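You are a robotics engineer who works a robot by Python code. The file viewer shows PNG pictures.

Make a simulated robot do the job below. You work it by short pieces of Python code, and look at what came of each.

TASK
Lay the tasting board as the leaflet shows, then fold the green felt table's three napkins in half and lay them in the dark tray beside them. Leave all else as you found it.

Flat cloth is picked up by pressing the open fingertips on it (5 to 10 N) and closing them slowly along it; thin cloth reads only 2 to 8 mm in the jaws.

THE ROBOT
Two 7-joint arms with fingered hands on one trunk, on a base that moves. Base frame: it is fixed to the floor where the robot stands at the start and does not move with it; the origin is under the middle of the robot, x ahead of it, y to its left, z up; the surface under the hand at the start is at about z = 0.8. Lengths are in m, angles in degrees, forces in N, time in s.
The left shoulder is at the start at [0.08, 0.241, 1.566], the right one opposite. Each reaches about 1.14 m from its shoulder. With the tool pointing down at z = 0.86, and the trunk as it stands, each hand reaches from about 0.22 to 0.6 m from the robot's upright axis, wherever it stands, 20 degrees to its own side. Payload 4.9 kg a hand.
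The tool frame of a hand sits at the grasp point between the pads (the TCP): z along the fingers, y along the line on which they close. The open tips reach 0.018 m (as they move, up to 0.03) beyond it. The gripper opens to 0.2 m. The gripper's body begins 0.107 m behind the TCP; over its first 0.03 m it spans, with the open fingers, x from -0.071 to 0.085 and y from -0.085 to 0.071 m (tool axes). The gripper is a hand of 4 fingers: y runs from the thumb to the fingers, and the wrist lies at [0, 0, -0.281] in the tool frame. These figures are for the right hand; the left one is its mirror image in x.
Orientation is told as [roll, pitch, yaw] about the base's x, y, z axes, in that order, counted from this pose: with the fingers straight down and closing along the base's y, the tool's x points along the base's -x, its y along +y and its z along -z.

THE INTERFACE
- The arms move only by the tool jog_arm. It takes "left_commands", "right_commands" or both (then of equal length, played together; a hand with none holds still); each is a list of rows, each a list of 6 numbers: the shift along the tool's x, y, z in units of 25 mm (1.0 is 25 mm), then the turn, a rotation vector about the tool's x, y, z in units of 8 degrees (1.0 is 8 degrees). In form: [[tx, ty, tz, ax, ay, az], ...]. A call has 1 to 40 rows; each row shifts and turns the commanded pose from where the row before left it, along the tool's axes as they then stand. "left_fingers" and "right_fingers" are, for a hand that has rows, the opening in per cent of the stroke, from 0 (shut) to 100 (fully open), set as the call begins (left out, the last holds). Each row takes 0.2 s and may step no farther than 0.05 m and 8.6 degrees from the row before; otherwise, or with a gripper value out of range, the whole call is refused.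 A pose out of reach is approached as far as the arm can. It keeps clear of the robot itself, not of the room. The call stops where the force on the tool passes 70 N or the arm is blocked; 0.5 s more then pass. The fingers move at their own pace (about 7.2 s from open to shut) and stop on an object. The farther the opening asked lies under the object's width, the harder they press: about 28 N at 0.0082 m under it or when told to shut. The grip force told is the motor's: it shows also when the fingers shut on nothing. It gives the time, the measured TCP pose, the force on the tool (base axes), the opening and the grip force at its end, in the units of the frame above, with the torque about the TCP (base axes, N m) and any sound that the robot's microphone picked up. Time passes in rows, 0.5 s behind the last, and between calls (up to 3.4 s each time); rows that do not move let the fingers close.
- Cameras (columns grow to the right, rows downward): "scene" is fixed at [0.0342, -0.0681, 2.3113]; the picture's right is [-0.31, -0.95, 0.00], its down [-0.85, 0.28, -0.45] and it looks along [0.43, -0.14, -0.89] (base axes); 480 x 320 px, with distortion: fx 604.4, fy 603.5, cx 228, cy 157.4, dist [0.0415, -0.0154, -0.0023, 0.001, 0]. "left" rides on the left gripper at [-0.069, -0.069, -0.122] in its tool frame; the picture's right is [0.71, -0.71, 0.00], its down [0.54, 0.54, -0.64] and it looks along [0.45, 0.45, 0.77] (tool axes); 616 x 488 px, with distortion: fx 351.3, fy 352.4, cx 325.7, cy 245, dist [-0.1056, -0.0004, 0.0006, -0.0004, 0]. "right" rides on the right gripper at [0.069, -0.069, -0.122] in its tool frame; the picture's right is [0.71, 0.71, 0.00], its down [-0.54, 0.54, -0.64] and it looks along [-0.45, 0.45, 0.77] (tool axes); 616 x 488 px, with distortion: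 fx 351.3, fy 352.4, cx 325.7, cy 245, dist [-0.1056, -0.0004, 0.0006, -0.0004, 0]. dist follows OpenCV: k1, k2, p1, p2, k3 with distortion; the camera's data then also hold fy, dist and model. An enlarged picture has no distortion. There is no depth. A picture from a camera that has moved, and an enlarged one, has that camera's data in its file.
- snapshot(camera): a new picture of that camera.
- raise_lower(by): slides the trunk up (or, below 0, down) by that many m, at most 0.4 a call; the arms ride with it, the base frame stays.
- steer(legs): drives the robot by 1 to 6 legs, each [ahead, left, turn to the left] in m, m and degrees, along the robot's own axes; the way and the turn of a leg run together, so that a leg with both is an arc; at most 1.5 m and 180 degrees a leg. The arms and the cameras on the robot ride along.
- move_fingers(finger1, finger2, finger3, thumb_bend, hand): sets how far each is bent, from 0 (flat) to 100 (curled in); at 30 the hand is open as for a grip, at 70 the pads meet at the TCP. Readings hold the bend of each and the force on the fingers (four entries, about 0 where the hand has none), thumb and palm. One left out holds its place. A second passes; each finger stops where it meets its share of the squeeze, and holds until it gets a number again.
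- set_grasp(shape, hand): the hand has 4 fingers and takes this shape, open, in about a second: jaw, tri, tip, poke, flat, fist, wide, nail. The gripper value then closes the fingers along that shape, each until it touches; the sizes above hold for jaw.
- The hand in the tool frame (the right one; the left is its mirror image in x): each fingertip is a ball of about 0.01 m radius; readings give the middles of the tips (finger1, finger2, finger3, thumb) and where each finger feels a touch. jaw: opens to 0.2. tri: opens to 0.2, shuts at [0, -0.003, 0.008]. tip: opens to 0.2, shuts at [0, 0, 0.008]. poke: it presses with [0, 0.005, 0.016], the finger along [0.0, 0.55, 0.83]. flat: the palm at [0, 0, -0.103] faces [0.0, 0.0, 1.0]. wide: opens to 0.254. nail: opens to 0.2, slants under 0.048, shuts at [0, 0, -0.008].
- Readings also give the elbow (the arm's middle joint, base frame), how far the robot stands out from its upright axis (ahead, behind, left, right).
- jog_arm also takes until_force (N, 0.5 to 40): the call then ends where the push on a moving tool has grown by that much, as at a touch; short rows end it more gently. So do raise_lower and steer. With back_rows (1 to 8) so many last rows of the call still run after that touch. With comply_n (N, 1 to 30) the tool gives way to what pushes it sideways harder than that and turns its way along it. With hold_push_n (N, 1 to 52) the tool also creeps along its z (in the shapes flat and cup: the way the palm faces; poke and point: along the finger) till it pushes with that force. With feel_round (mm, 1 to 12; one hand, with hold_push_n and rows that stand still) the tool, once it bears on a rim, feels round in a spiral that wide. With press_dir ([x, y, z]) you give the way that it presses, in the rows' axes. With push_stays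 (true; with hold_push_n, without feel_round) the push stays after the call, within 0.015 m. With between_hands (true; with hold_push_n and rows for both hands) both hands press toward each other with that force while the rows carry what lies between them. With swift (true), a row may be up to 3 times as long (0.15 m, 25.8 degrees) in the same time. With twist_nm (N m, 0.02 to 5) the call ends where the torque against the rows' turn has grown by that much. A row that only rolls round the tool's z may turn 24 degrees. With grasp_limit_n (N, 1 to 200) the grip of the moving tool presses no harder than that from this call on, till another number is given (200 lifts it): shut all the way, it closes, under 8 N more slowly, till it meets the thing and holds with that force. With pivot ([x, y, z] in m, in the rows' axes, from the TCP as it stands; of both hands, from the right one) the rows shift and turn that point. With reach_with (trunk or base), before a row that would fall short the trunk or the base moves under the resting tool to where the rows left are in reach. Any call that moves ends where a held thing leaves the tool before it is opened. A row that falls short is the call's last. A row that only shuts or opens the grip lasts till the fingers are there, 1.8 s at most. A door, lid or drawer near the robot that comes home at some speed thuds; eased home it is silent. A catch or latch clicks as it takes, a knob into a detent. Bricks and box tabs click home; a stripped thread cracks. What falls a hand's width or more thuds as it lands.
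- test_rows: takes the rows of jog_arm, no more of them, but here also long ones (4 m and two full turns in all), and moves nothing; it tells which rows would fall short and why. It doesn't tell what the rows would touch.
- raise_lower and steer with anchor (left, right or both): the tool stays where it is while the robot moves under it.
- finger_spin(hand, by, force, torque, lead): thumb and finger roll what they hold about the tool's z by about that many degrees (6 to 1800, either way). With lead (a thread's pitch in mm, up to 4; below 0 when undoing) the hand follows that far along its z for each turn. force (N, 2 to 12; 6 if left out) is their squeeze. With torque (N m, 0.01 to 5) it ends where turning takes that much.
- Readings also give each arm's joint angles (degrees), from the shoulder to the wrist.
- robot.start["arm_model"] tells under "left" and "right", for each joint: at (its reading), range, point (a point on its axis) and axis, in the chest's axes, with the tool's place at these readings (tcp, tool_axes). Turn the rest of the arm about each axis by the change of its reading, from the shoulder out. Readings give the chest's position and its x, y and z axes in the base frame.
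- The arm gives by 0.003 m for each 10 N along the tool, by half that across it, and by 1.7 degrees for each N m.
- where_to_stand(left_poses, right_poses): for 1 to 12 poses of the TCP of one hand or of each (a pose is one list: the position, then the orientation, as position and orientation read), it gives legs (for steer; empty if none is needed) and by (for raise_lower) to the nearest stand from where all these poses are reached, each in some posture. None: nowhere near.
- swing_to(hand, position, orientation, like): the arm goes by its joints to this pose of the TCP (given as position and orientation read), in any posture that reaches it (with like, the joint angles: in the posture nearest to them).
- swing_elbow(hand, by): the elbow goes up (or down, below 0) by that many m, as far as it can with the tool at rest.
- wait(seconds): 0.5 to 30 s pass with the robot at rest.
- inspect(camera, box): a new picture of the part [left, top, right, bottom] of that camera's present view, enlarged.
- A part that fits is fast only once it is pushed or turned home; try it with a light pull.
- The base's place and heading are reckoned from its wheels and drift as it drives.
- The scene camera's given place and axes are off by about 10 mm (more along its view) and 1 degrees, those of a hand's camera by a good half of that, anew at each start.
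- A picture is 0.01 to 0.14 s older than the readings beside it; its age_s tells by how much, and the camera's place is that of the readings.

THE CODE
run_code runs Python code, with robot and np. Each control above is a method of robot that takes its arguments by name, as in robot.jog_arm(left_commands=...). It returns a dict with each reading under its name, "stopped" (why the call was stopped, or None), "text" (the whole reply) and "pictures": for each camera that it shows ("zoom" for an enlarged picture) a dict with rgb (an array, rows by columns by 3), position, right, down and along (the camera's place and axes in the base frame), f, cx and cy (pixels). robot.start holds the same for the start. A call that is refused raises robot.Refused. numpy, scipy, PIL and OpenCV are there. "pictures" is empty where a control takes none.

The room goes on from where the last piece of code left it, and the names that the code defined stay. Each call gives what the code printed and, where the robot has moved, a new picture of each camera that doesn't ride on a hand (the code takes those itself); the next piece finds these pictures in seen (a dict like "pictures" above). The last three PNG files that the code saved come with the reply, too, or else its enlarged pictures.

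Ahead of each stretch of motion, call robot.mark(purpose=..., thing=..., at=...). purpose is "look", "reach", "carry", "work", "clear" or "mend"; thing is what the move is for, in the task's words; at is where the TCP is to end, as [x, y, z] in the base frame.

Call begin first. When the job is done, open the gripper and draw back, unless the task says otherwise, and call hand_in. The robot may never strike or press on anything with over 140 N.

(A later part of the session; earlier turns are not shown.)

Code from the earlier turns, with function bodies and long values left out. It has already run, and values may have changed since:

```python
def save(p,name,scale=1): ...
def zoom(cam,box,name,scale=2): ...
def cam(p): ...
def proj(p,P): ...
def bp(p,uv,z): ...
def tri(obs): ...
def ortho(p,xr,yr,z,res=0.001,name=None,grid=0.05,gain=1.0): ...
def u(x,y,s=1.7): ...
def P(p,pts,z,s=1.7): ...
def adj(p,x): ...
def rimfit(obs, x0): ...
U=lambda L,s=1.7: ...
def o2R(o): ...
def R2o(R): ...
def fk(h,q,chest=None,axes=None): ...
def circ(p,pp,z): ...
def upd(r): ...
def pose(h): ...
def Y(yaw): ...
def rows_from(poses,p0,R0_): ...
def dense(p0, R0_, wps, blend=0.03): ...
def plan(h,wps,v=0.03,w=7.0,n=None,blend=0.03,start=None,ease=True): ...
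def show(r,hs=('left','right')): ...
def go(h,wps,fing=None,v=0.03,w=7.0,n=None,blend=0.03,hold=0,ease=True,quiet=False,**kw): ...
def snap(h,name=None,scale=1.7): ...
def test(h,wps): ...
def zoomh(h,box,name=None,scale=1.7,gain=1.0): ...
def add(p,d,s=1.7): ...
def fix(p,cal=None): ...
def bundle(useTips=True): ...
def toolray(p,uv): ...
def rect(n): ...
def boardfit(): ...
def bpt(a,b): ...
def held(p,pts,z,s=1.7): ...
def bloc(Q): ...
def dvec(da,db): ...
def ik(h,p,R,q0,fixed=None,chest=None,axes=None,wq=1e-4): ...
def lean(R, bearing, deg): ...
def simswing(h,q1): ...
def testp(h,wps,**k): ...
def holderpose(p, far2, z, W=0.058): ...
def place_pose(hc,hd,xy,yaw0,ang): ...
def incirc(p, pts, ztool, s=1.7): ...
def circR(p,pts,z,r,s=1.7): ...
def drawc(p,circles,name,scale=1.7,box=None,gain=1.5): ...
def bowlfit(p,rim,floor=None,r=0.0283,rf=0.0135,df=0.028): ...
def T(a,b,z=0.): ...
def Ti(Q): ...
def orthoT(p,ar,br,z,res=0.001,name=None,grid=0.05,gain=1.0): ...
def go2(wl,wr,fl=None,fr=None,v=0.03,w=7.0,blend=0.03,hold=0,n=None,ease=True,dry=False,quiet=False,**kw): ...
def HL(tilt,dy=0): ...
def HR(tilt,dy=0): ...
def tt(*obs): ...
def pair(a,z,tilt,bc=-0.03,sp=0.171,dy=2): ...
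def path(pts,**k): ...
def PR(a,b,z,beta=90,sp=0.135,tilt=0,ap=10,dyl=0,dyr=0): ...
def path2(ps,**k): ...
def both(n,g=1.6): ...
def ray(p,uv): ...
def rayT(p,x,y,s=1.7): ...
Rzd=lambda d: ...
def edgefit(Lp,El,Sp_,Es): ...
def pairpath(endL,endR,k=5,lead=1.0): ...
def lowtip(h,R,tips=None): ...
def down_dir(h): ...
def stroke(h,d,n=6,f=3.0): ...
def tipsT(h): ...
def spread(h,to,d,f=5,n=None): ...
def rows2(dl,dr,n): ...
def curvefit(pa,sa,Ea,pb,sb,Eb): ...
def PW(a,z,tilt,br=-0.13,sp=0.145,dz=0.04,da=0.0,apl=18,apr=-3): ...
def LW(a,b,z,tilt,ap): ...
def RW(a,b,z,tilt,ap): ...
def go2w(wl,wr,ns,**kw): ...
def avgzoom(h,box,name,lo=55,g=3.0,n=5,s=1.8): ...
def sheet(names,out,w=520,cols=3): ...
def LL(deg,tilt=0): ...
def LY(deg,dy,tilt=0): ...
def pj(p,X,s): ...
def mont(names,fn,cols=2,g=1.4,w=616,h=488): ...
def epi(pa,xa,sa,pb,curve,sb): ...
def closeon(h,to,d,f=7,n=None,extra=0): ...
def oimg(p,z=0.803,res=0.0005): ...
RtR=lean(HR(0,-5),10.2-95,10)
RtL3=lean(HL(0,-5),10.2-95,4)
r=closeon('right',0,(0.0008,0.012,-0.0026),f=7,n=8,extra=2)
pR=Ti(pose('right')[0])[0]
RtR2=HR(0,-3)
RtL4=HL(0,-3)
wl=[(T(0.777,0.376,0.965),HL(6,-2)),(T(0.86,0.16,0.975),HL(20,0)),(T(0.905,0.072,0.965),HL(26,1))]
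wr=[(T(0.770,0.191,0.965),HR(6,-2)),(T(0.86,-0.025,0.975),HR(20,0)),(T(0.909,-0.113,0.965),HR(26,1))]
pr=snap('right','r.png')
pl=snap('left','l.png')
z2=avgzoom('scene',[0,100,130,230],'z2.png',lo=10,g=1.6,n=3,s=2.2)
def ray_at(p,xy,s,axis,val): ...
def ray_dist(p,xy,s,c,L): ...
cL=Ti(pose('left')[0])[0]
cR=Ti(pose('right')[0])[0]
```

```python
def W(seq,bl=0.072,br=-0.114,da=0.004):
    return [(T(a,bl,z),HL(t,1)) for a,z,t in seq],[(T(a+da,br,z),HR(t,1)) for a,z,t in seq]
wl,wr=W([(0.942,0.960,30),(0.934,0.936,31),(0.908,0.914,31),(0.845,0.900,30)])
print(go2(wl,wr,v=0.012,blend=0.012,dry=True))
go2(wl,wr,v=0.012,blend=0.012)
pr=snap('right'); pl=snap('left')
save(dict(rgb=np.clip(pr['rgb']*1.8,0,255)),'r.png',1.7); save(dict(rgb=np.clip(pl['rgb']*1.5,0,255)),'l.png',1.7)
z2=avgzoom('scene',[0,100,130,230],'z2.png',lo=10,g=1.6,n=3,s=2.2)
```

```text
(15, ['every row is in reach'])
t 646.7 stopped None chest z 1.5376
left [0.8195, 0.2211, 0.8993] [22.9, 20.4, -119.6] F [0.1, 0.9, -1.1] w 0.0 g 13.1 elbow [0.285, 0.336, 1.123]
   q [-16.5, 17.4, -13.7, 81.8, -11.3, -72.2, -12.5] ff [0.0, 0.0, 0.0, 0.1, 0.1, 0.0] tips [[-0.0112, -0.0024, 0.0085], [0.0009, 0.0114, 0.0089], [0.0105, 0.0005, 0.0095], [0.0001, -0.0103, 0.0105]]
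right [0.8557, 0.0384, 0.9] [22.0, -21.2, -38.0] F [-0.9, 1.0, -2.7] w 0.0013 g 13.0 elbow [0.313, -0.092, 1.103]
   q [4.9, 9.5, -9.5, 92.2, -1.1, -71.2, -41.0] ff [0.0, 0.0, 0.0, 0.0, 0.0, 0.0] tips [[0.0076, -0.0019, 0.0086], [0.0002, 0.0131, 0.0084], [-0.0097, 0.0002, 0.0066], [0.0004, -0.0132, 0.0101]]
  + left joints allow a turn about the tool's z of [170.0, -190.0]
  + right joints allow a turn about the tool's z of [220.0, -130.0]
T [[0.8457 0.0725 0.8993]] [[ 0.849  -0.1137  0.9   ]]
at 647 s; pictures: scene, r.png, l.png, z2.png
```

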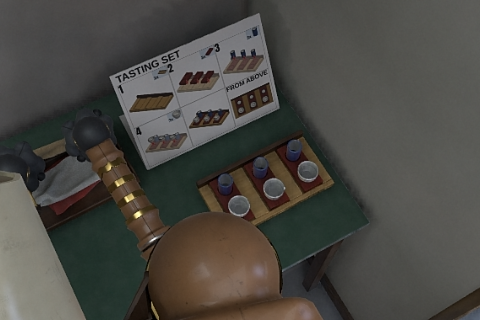

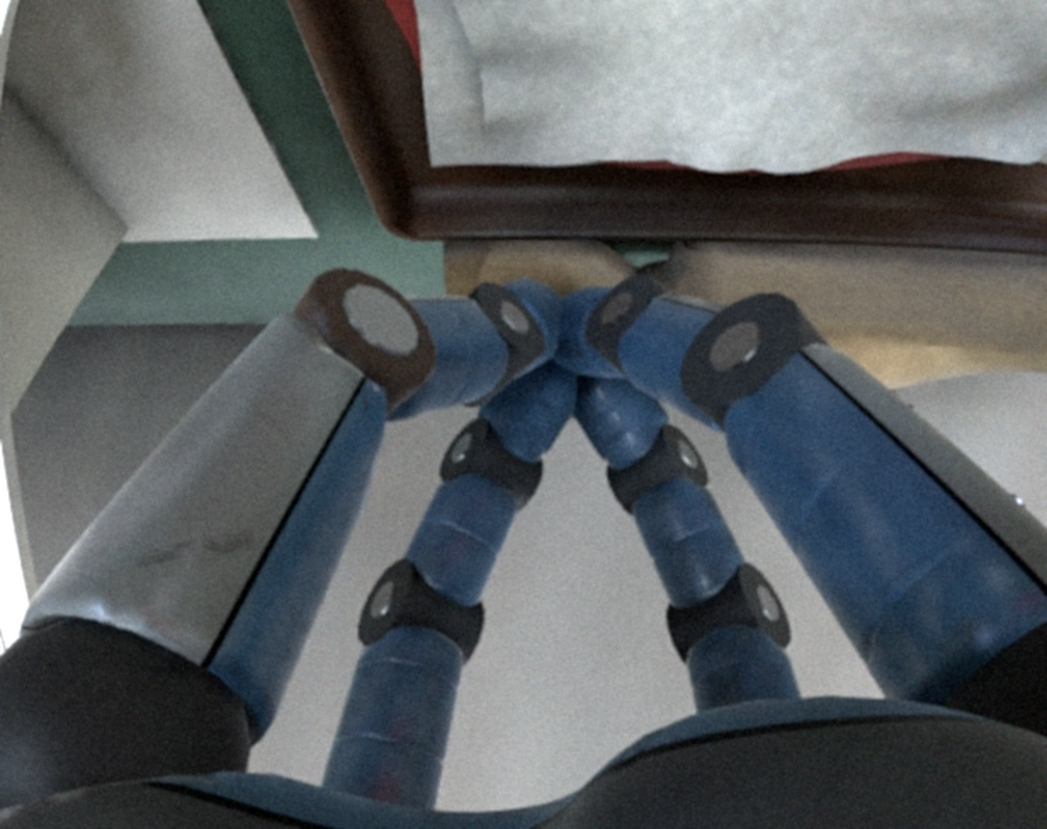

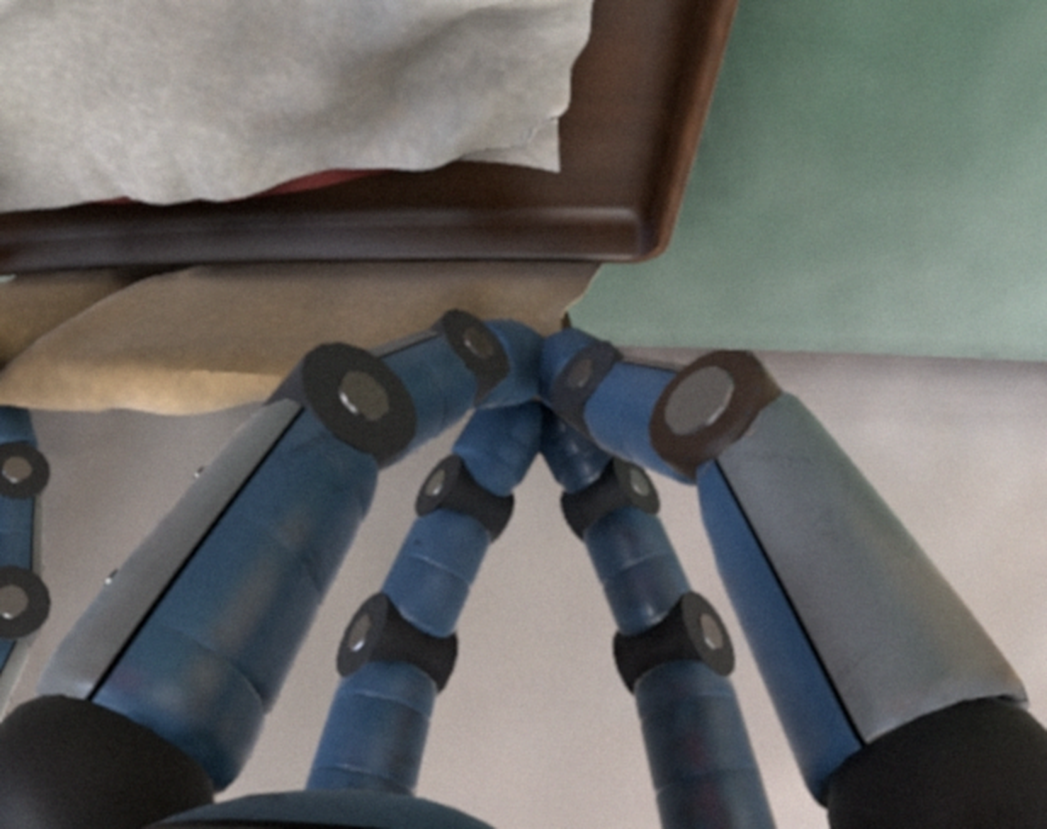

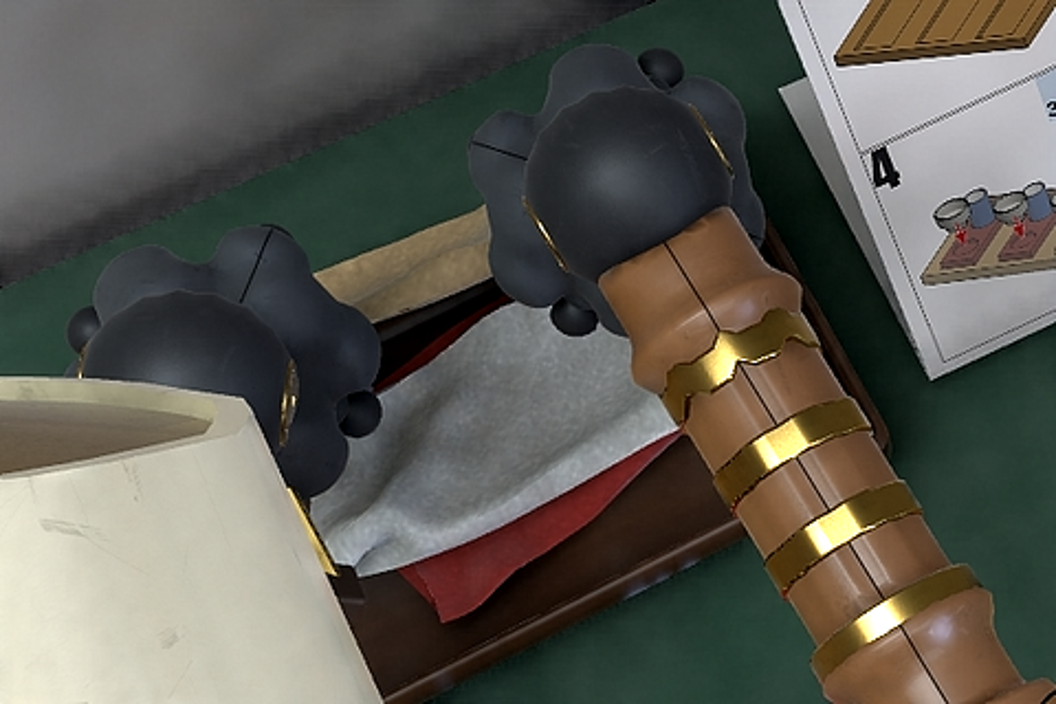

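```python
wl,wr=W([(0.805,0.888,30),(0.768,0.870,30),(0.746,0.850,30)],bl=0.073,br=-0.114)
print(go2(wl,wr,v=0.010,blend=0.012,dry=True))
go2(wl,wr,v=0.010,blend=0.012,hold=1)
pr=snap('right'); pl=snap('left')
save(dict(rgb=np.clip(pr['rgb']*1.8,0,255)),'r.png',1.7); save(dict(rgb=np.clip(pl['rgb']*1.5,0,255)),'l.png',1.7)
z2=avgzoom('scene',[0,100,130,230],'z2.png',lo=10,g=1.6,n=3,s=2.2)
```

```text
(14, ['every row is in reach'])
t 649.9 stopped None chest z 1.5376
left [0.7204, 0.204, 0.8508] [22.4, 20.4, -119.9] F [1.9, 0.6, -0.8] w 0.0 g 12.3 elbow [0.198, 0.342, 1.097]
   q [-18.0, 5.8, -15.4, 90.0, -15.5, -70.6, -8.5] ff [0.0, 0.0, 0.0, 0.1, 0.1, 0.1] tips [[-0.0112, -0.0024, 0.0085], [0.0009, 0.0114, 0.0089], [0.0105, 0.0005, 0.0095], [0.0001, -0.0103, 0.0105]]
right [0.7577, 0.0204, 0.8506] [21.8, -20.7, -37.9] F [-0.5, 0.0, -2.4] w 0.0012 g 12.6 elbow [0.214, -0.102, 1.089]
   q [5.5, -3.4, -8.9, 100.1, -2.1, -66.9, -42.4] ff [0.0, 0.0, 0.2, 0.0, 0.0, 0.1] tips [[0.0076, -0.0019, 0.0086], [0.0002, 0.0131, 0.0084], [-0.0097, 0.0003, 0.0075], [0.0004, -0.0132, 0.0101]]
  + left joints allow a turn about the tool's z of [160.0, -180.0]
  + right joints allow a turn about the tool's z of [210.0, -130.0]
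T [[0.7451 0.0732 0.8508]] [[ 0.7493 -0.1141  0.8506]]
at 650 s; pictures: scene, r.png, l.png, z2.png
```

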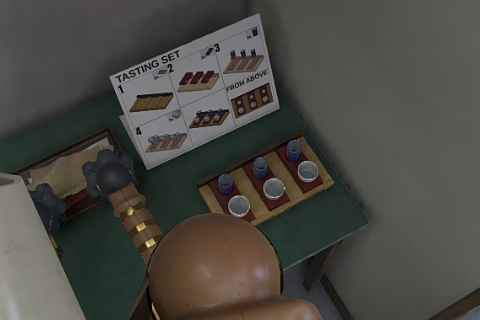

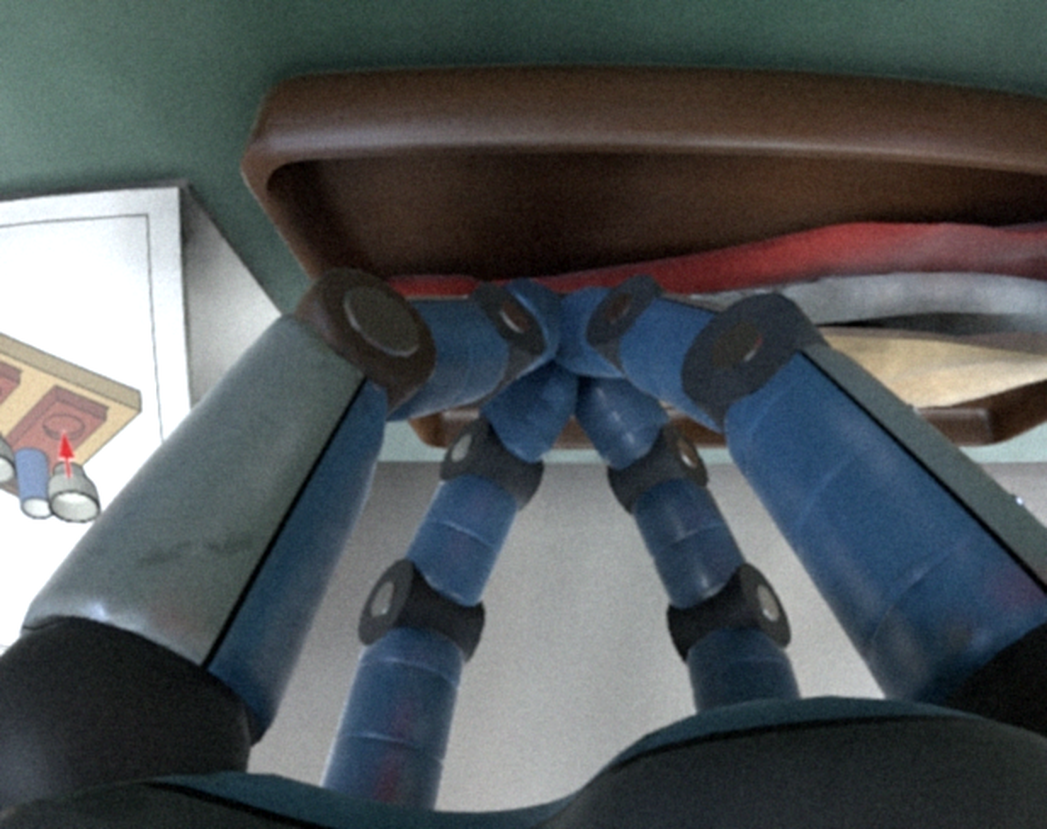

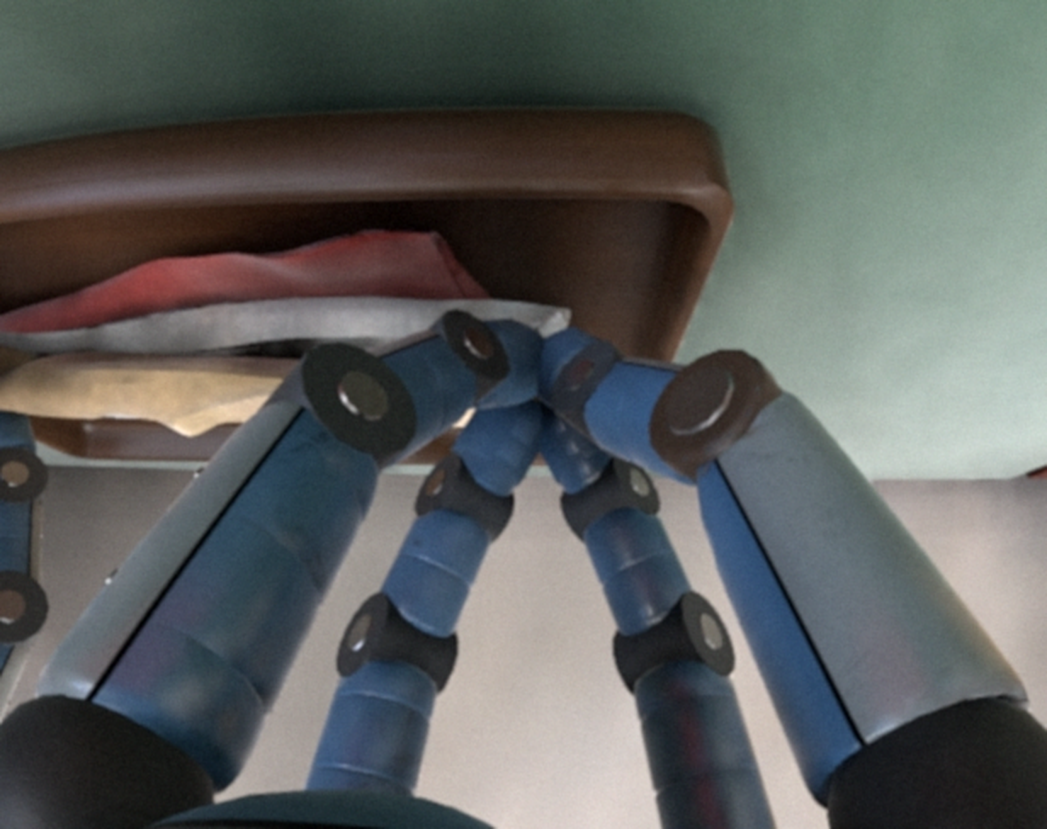

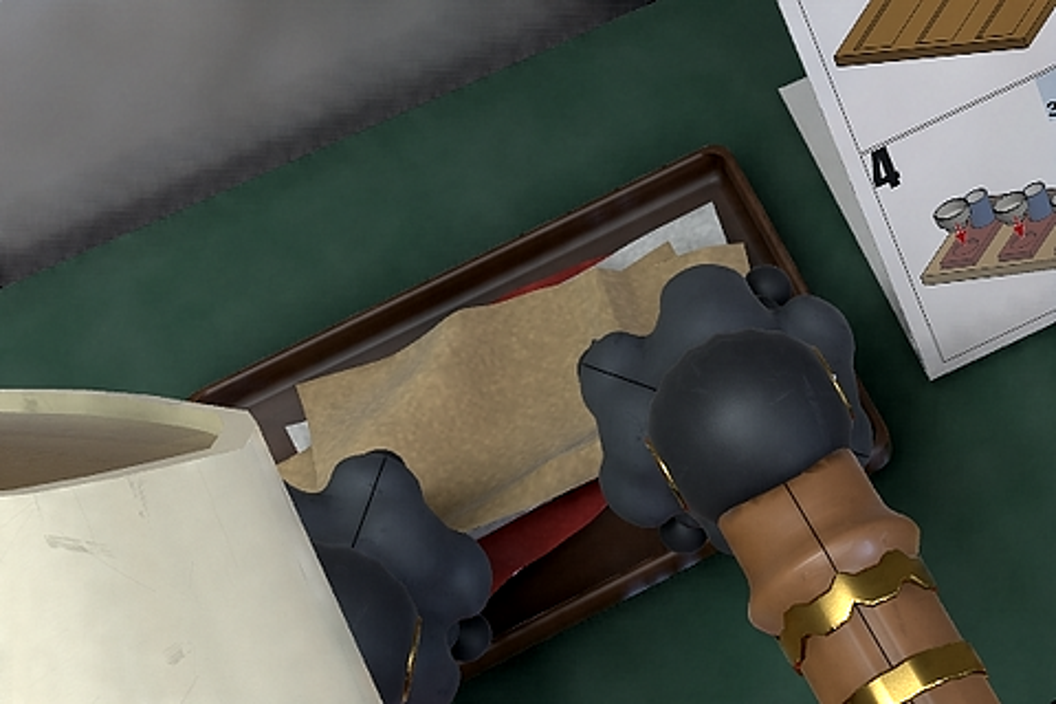

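```python
print(pose('left'), pose('right'))
print(Ti(pose('left')[0]), Ti(pose('right')[0]))
print(tipsT('left')); print(tipsT('right'))
import inspect
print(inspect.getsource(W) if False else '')
avgzoom('scene',[15,115,150,235],'z.png',s=2.2)
snap('left','l.png'); snap('right','r.png')
```

```text
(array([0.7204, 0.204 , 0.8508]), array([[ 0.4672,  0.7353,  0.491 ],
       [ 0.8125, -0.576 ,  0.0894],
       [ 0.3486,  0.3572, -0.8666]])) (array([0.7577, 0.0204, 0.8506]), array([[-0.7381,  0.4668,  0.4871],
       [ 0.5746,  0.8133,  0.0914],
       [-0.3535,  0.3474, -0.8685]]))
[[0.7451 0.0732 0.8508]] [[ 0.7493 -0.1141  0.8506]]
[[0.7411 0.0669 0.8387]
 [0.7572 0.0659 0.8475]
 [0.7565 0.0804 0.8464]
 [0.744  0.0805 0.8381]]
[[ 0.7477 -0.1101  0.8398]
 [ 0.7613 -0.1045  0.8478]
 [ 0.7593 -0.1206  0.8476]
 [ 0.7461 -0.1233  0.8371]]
at 650 s; pictures: z.png, l.png, r.png
```

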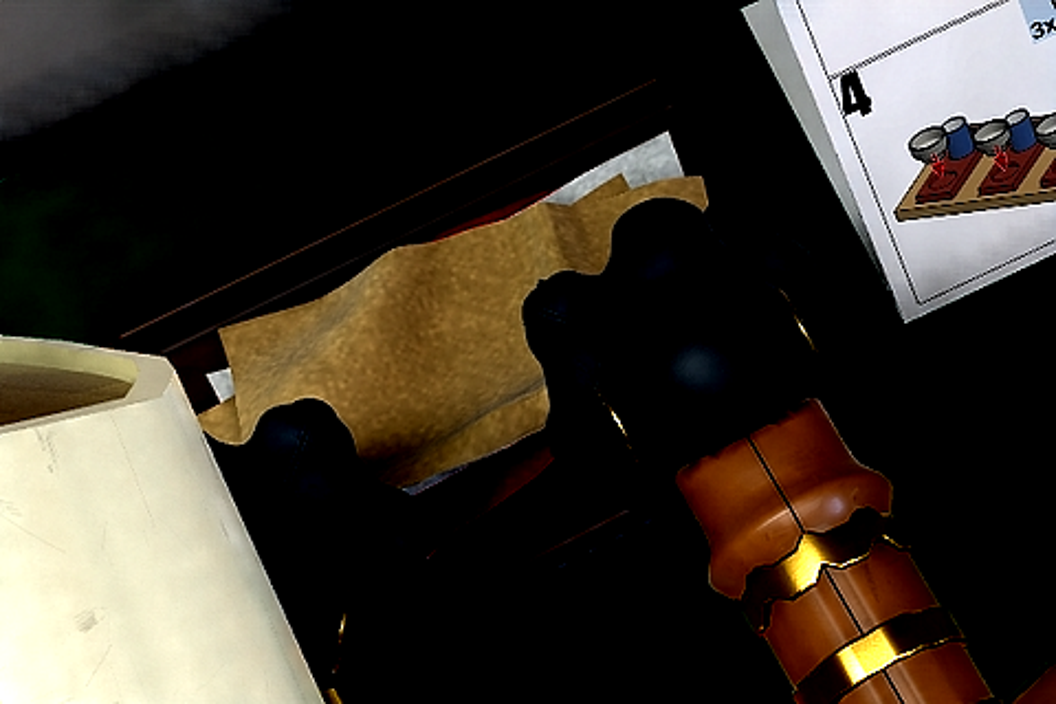

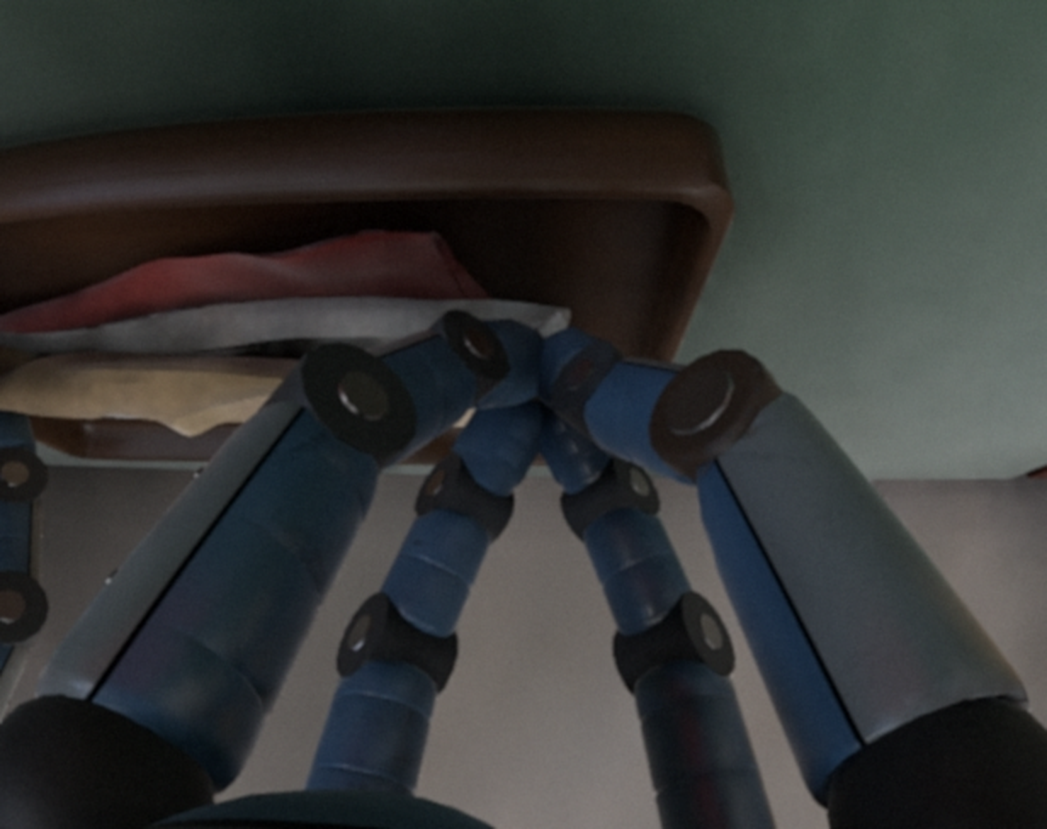

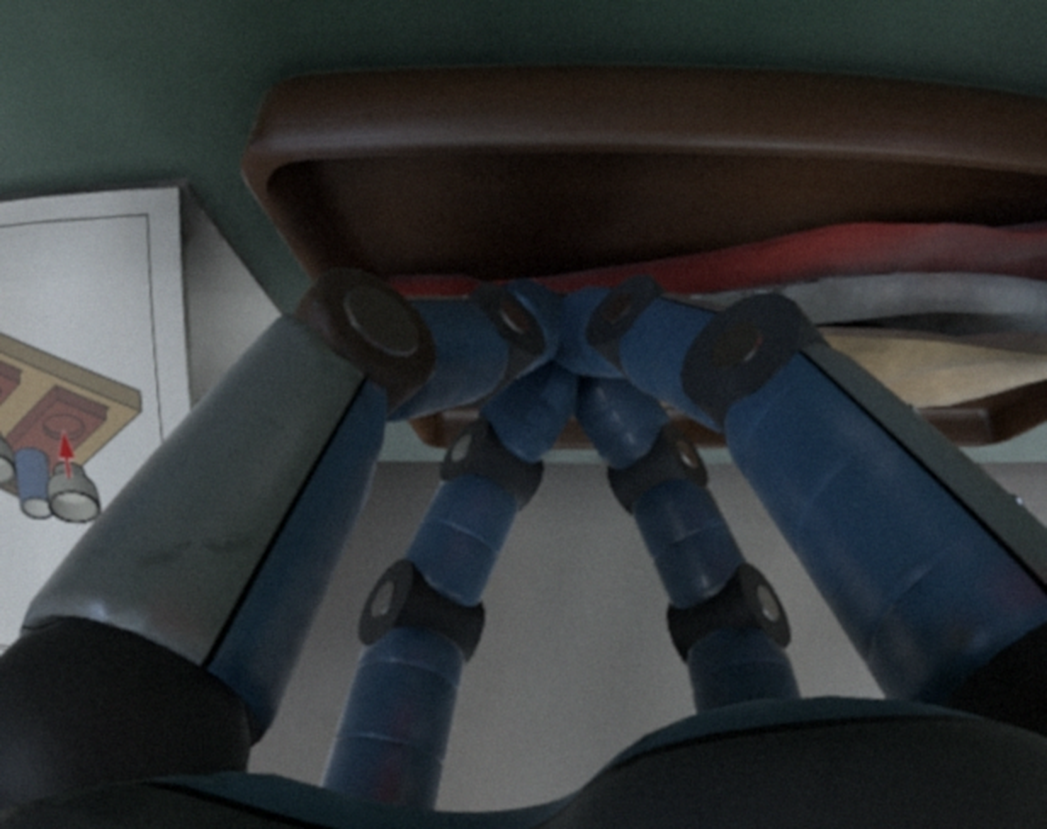

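```python
import inspect
wl,wr=W([(0.74,0.843,30)],bl=0.073,br=-0.114)
print(wl,wr)
print(Ti(wl[0][0]),Ti(wr[0][0]))
```

```text
[(array([0.7154, 0.2029, 0.843 ]), array([[ 0.4647,  0.7361,  0.4921],
       [ 0.8145, -0.5734,  0.0885],
       [ 0.3473,  0.3597, -0.866 ]]))] [(array([0.7524, 0.0196, 0.843 ]), array([[-0.7361,  0.4647,  0.4921],
       [ 0.5734,  0.8145,  0.0885],
       [-0.3597,  0.3473, -0.866 ]]))]
[[0.74  0.073 0.843]] [[ 0.744 -0.114  0.843]]
at 650 s; pictures: none, as the robot has not moved
```

```python
robot.mark(purpose='carry',thing='tan napkin',at=list(map(float,wl[0][0])))
r=go2(wl,wr,n=4)
print(tipsT('left')); print(tipsT('right'))
avgzoom('scene',[15,115,150,235],'z.png',s=2.2)
```

```text
t 651.1 stopped None chest z 1.5376
left [0.7157, 0.203, 0.8434] [22.4, 20.4, -119.9] F [0.4, 0.7, -0.4] w 0.0 g 12.9 elbow [0.194, 0.343, 1.096]
   q [-18.2, 5.3, -15.5, 89.6, -15.8, -69.8, -8.0] ff [0.0, 0.1, 0.0, 0.0, 0.1, 0.1] tips [[-0.0112, -0.0024, 0.0085], [0.0009, 0.0114, 0.0089], [0.0105, 0.0005, 0.0095], [0.0001, -0.0103, 0.0105]]
right [0.7527, 0.0197, 0.8431] [21.9, -21.1, -38.0] F [0.0, 0.8, -2.2] w 0.0012 g 12.3 elbow [0.208, -0.102, 1.089]
   q [5.5, -4.2, -8.9, 99.8, -2.5, -65.4, -42.4] ff [0.1, 0.0, 0.0, 0.1, 0.0, 0.1] tips [[0.0076, -0.0019, 0.0086], [0.0002, 0.0131, 0.0084], [-0.0097, 0.0003, 0.0075], [0.0004, -0.0132, 0.0101]]
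  + left joints allow a turn about the tool's z of [160.0, -180.0]
  + right joints allow a turn about the tool's z of [210.0, -130.0]
T [[0.7403 0.0731 0.8434]] [[ 0.7443 -0.1139  0.8431]]
[[0.7363 0.0667 0.8313]
 [0.7524 0.0658 0.8401]
 [0.7517 0.0802 0.839 ]
 [0.7392 0.0803 0.8307]]
[[ 0.7427 -0.11    0.8323]
 [ 0.7563 -0.1044  0.8403]
 [ 0.7543 -0.1204  0.8402]
 [ 0.7412 -0.1231  0.8296]]
at 651 s; pictures: scene, z.png
```

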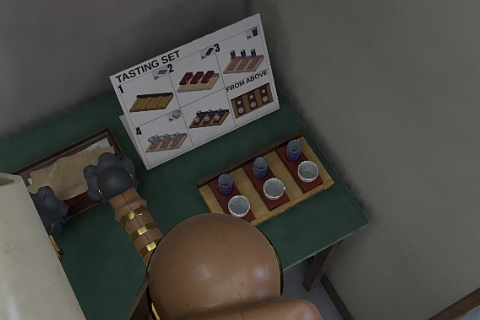

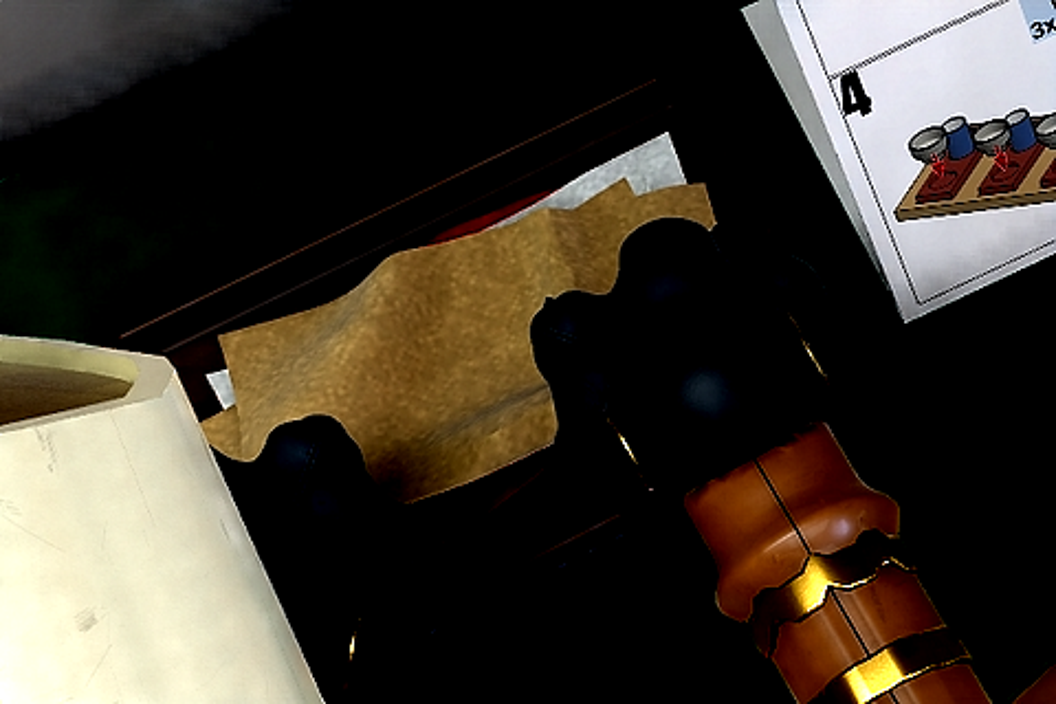

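```python
wl,wr=W([(0.74,0.847,30)],bl=0.073,br=-0.114)
robot.mark(purpose='clear',thing='tan napkin',at=list(map(float,T(0.70,0.073,0.93))))
r=go2(wl,wr,fl=20,fr=20,n=6,quiet=True)
print(tipsT('left')); print(tipsT('right'))
avgzoom('scene',[15,115,150,235],'z.png',s=2.2)
snap('left','l.png'); snap('right','r.png')
```

```text
[[0.7262 0.0513 0.8292]
 [0.7623 0.0524 0.8505]
 [0.7617 0.0948 0.8499]
 [0.7254 0.094  0.8282]]
[[ 0.7293 -0.0929  0.8287]
 [ 0.7649 -0.0925  0.8499]
 [ 0.7655 -0.1347  0.851 ]
 [ 0.729  -0.1352  0.8292]]
at 653 s; pictures: scene, z.png, l.png, r.png
```

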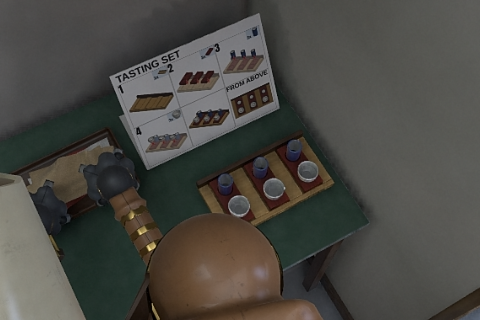

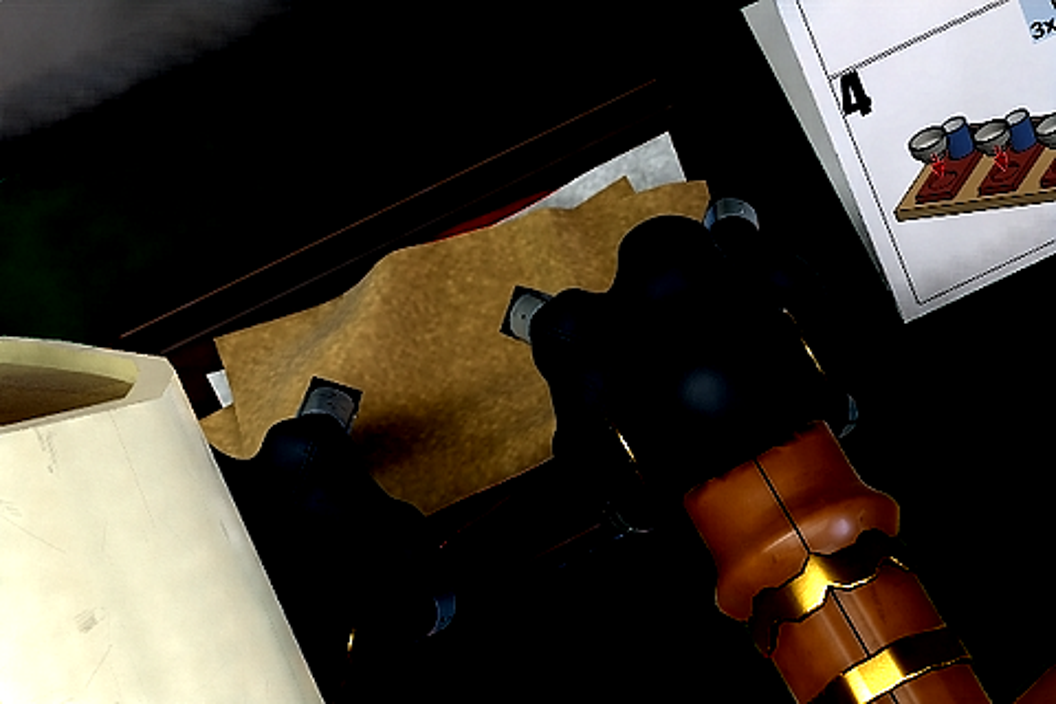

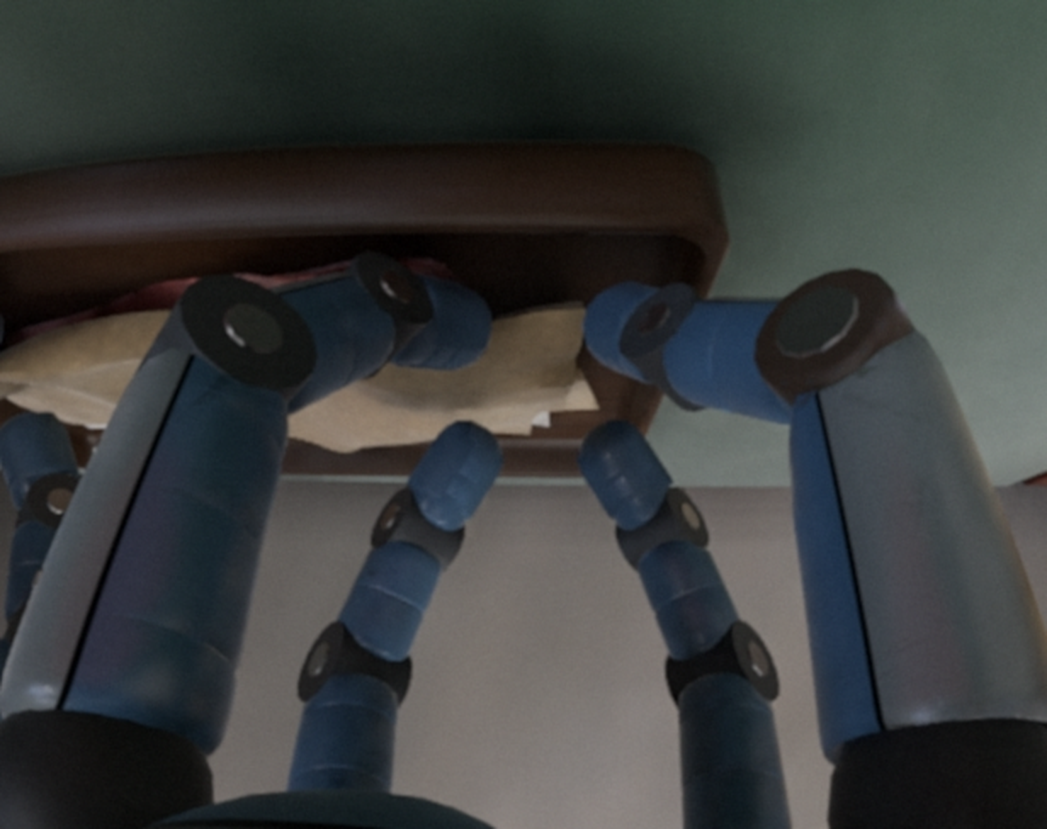

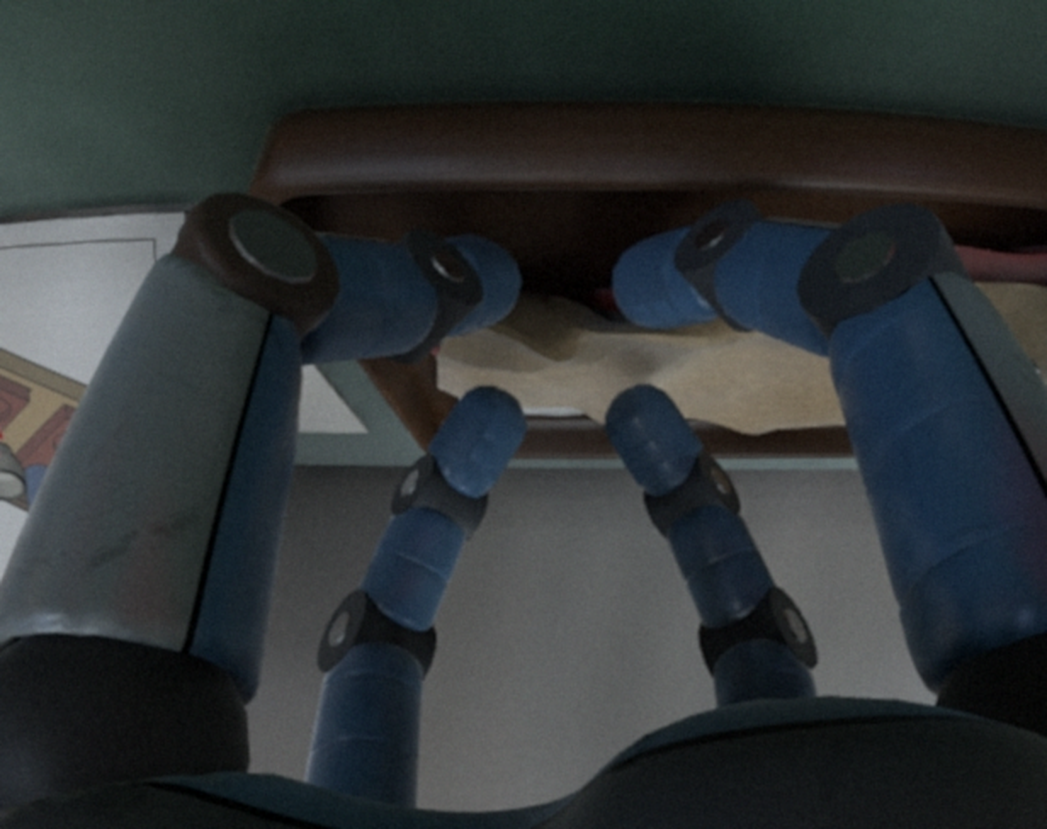

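```python
wl,wr=W([(0.725,0.885,26),(0.65,0.93,10)],bl=0.073,br=-0.114)
robot.mark(purpose='clear',thing='tan napkin',at=list(map(float,wl[-1][0])))
r=go2(wl,wr,fl=40,fr=40,quiet=True)
print(r['stopped'])
pz=avgzoom('scene',[15,115,150,235],'z.png',s=2.2)
pl=snap('left','l.png'); pr=snap('right','r.png')
```

```text
None
at 655 s; pictures: scene, z.png, l.png, r.png
```

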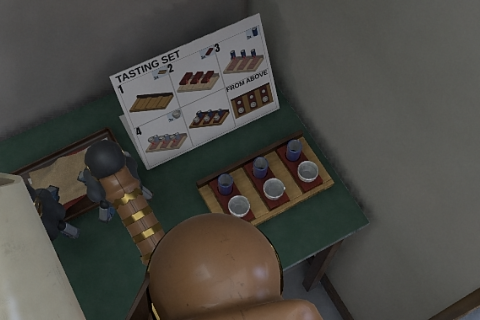

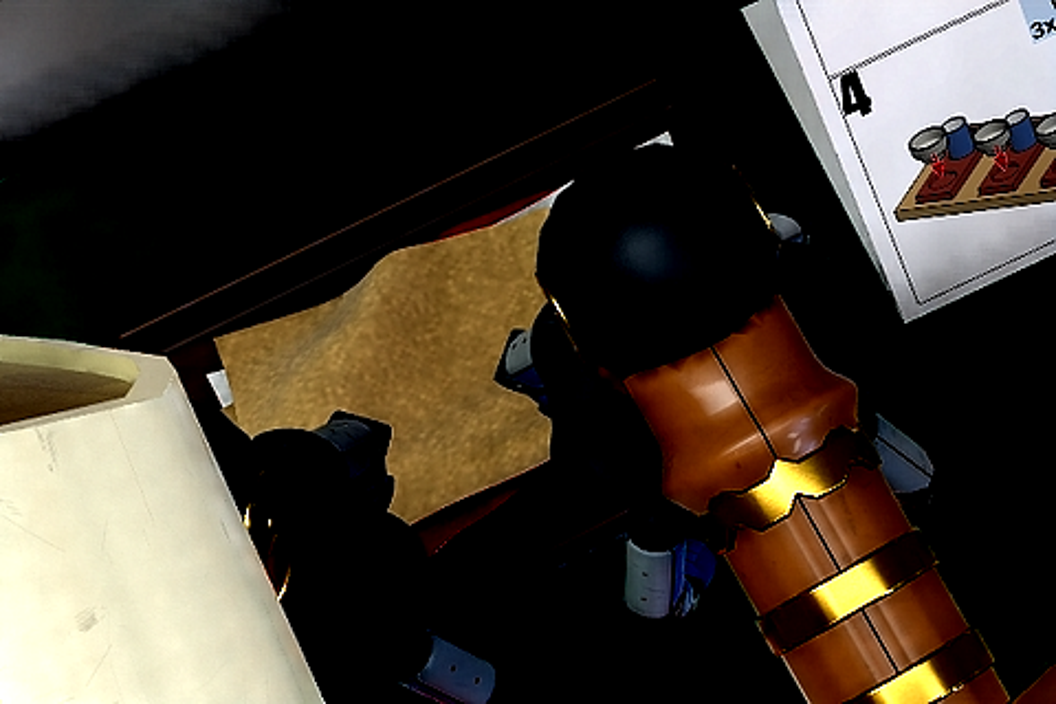

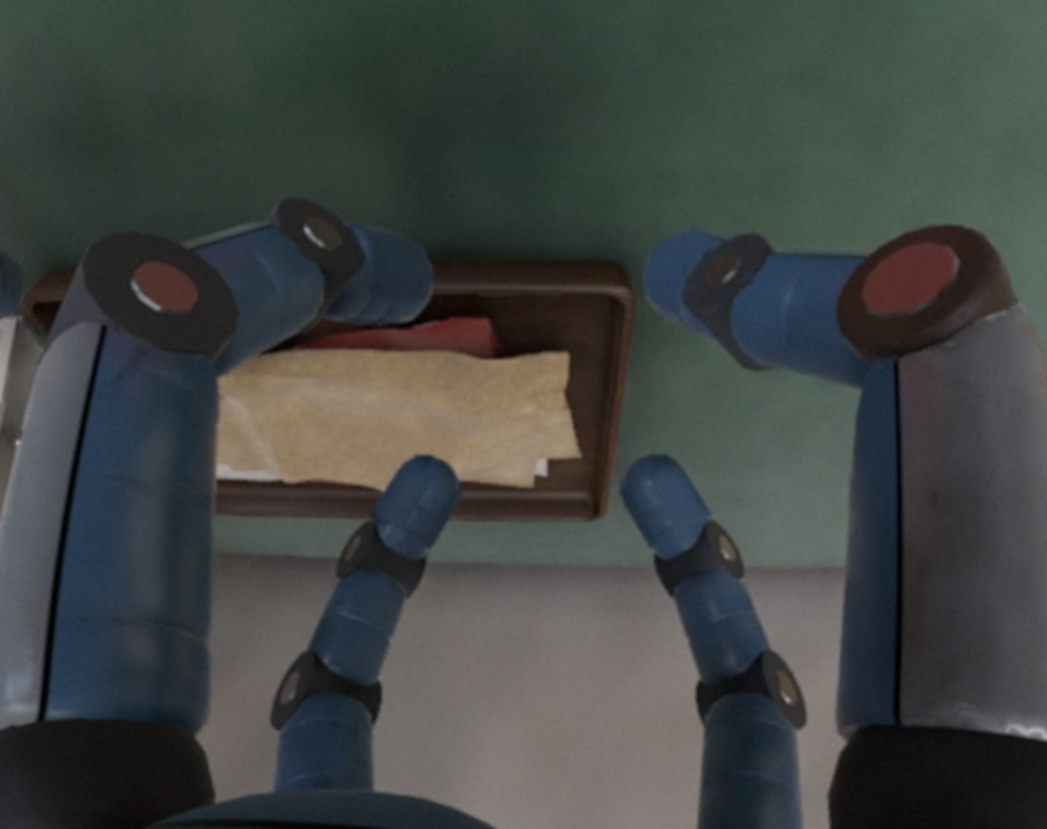

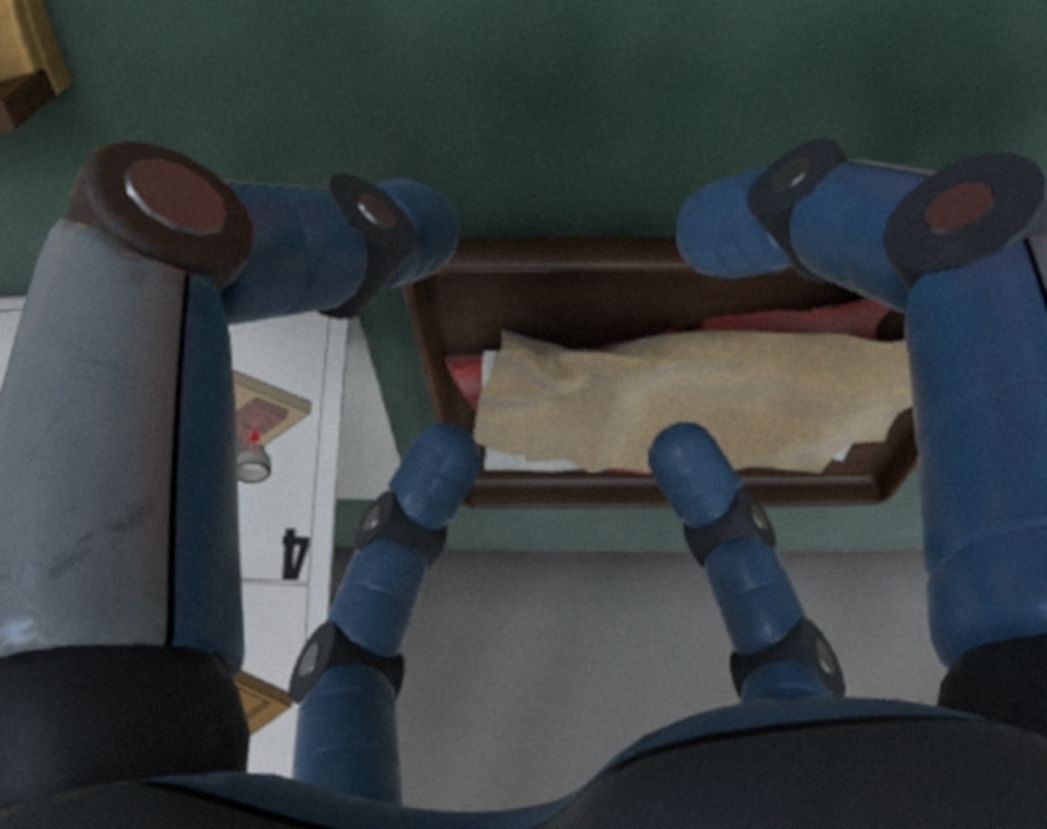

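```python
zl=avgzoom('left',[215,170,385,310],'zl.png',lo=20,g=1.6,s=1.7)
zr=avgzoom('right',[250,170,420,310],'zr.png',lo=20,g=1.6,s=1.7)
zr2=avgzoom('right',[390,170,560,310],'zr2.png',lo=20,g=1.6,s=1.7)
print(type(zl), zl.keys() if hasattr(zl,'keys') else None)
```

```text
<class 'dict'> dict_keys(['position', 'right', 'down', 'along', 'f', 'cx', 'cy', 'age_s', 'rgb', 'tcp', 'hand'])
at 655 s; pictures: zl.png, zr.png, zr2.png
```

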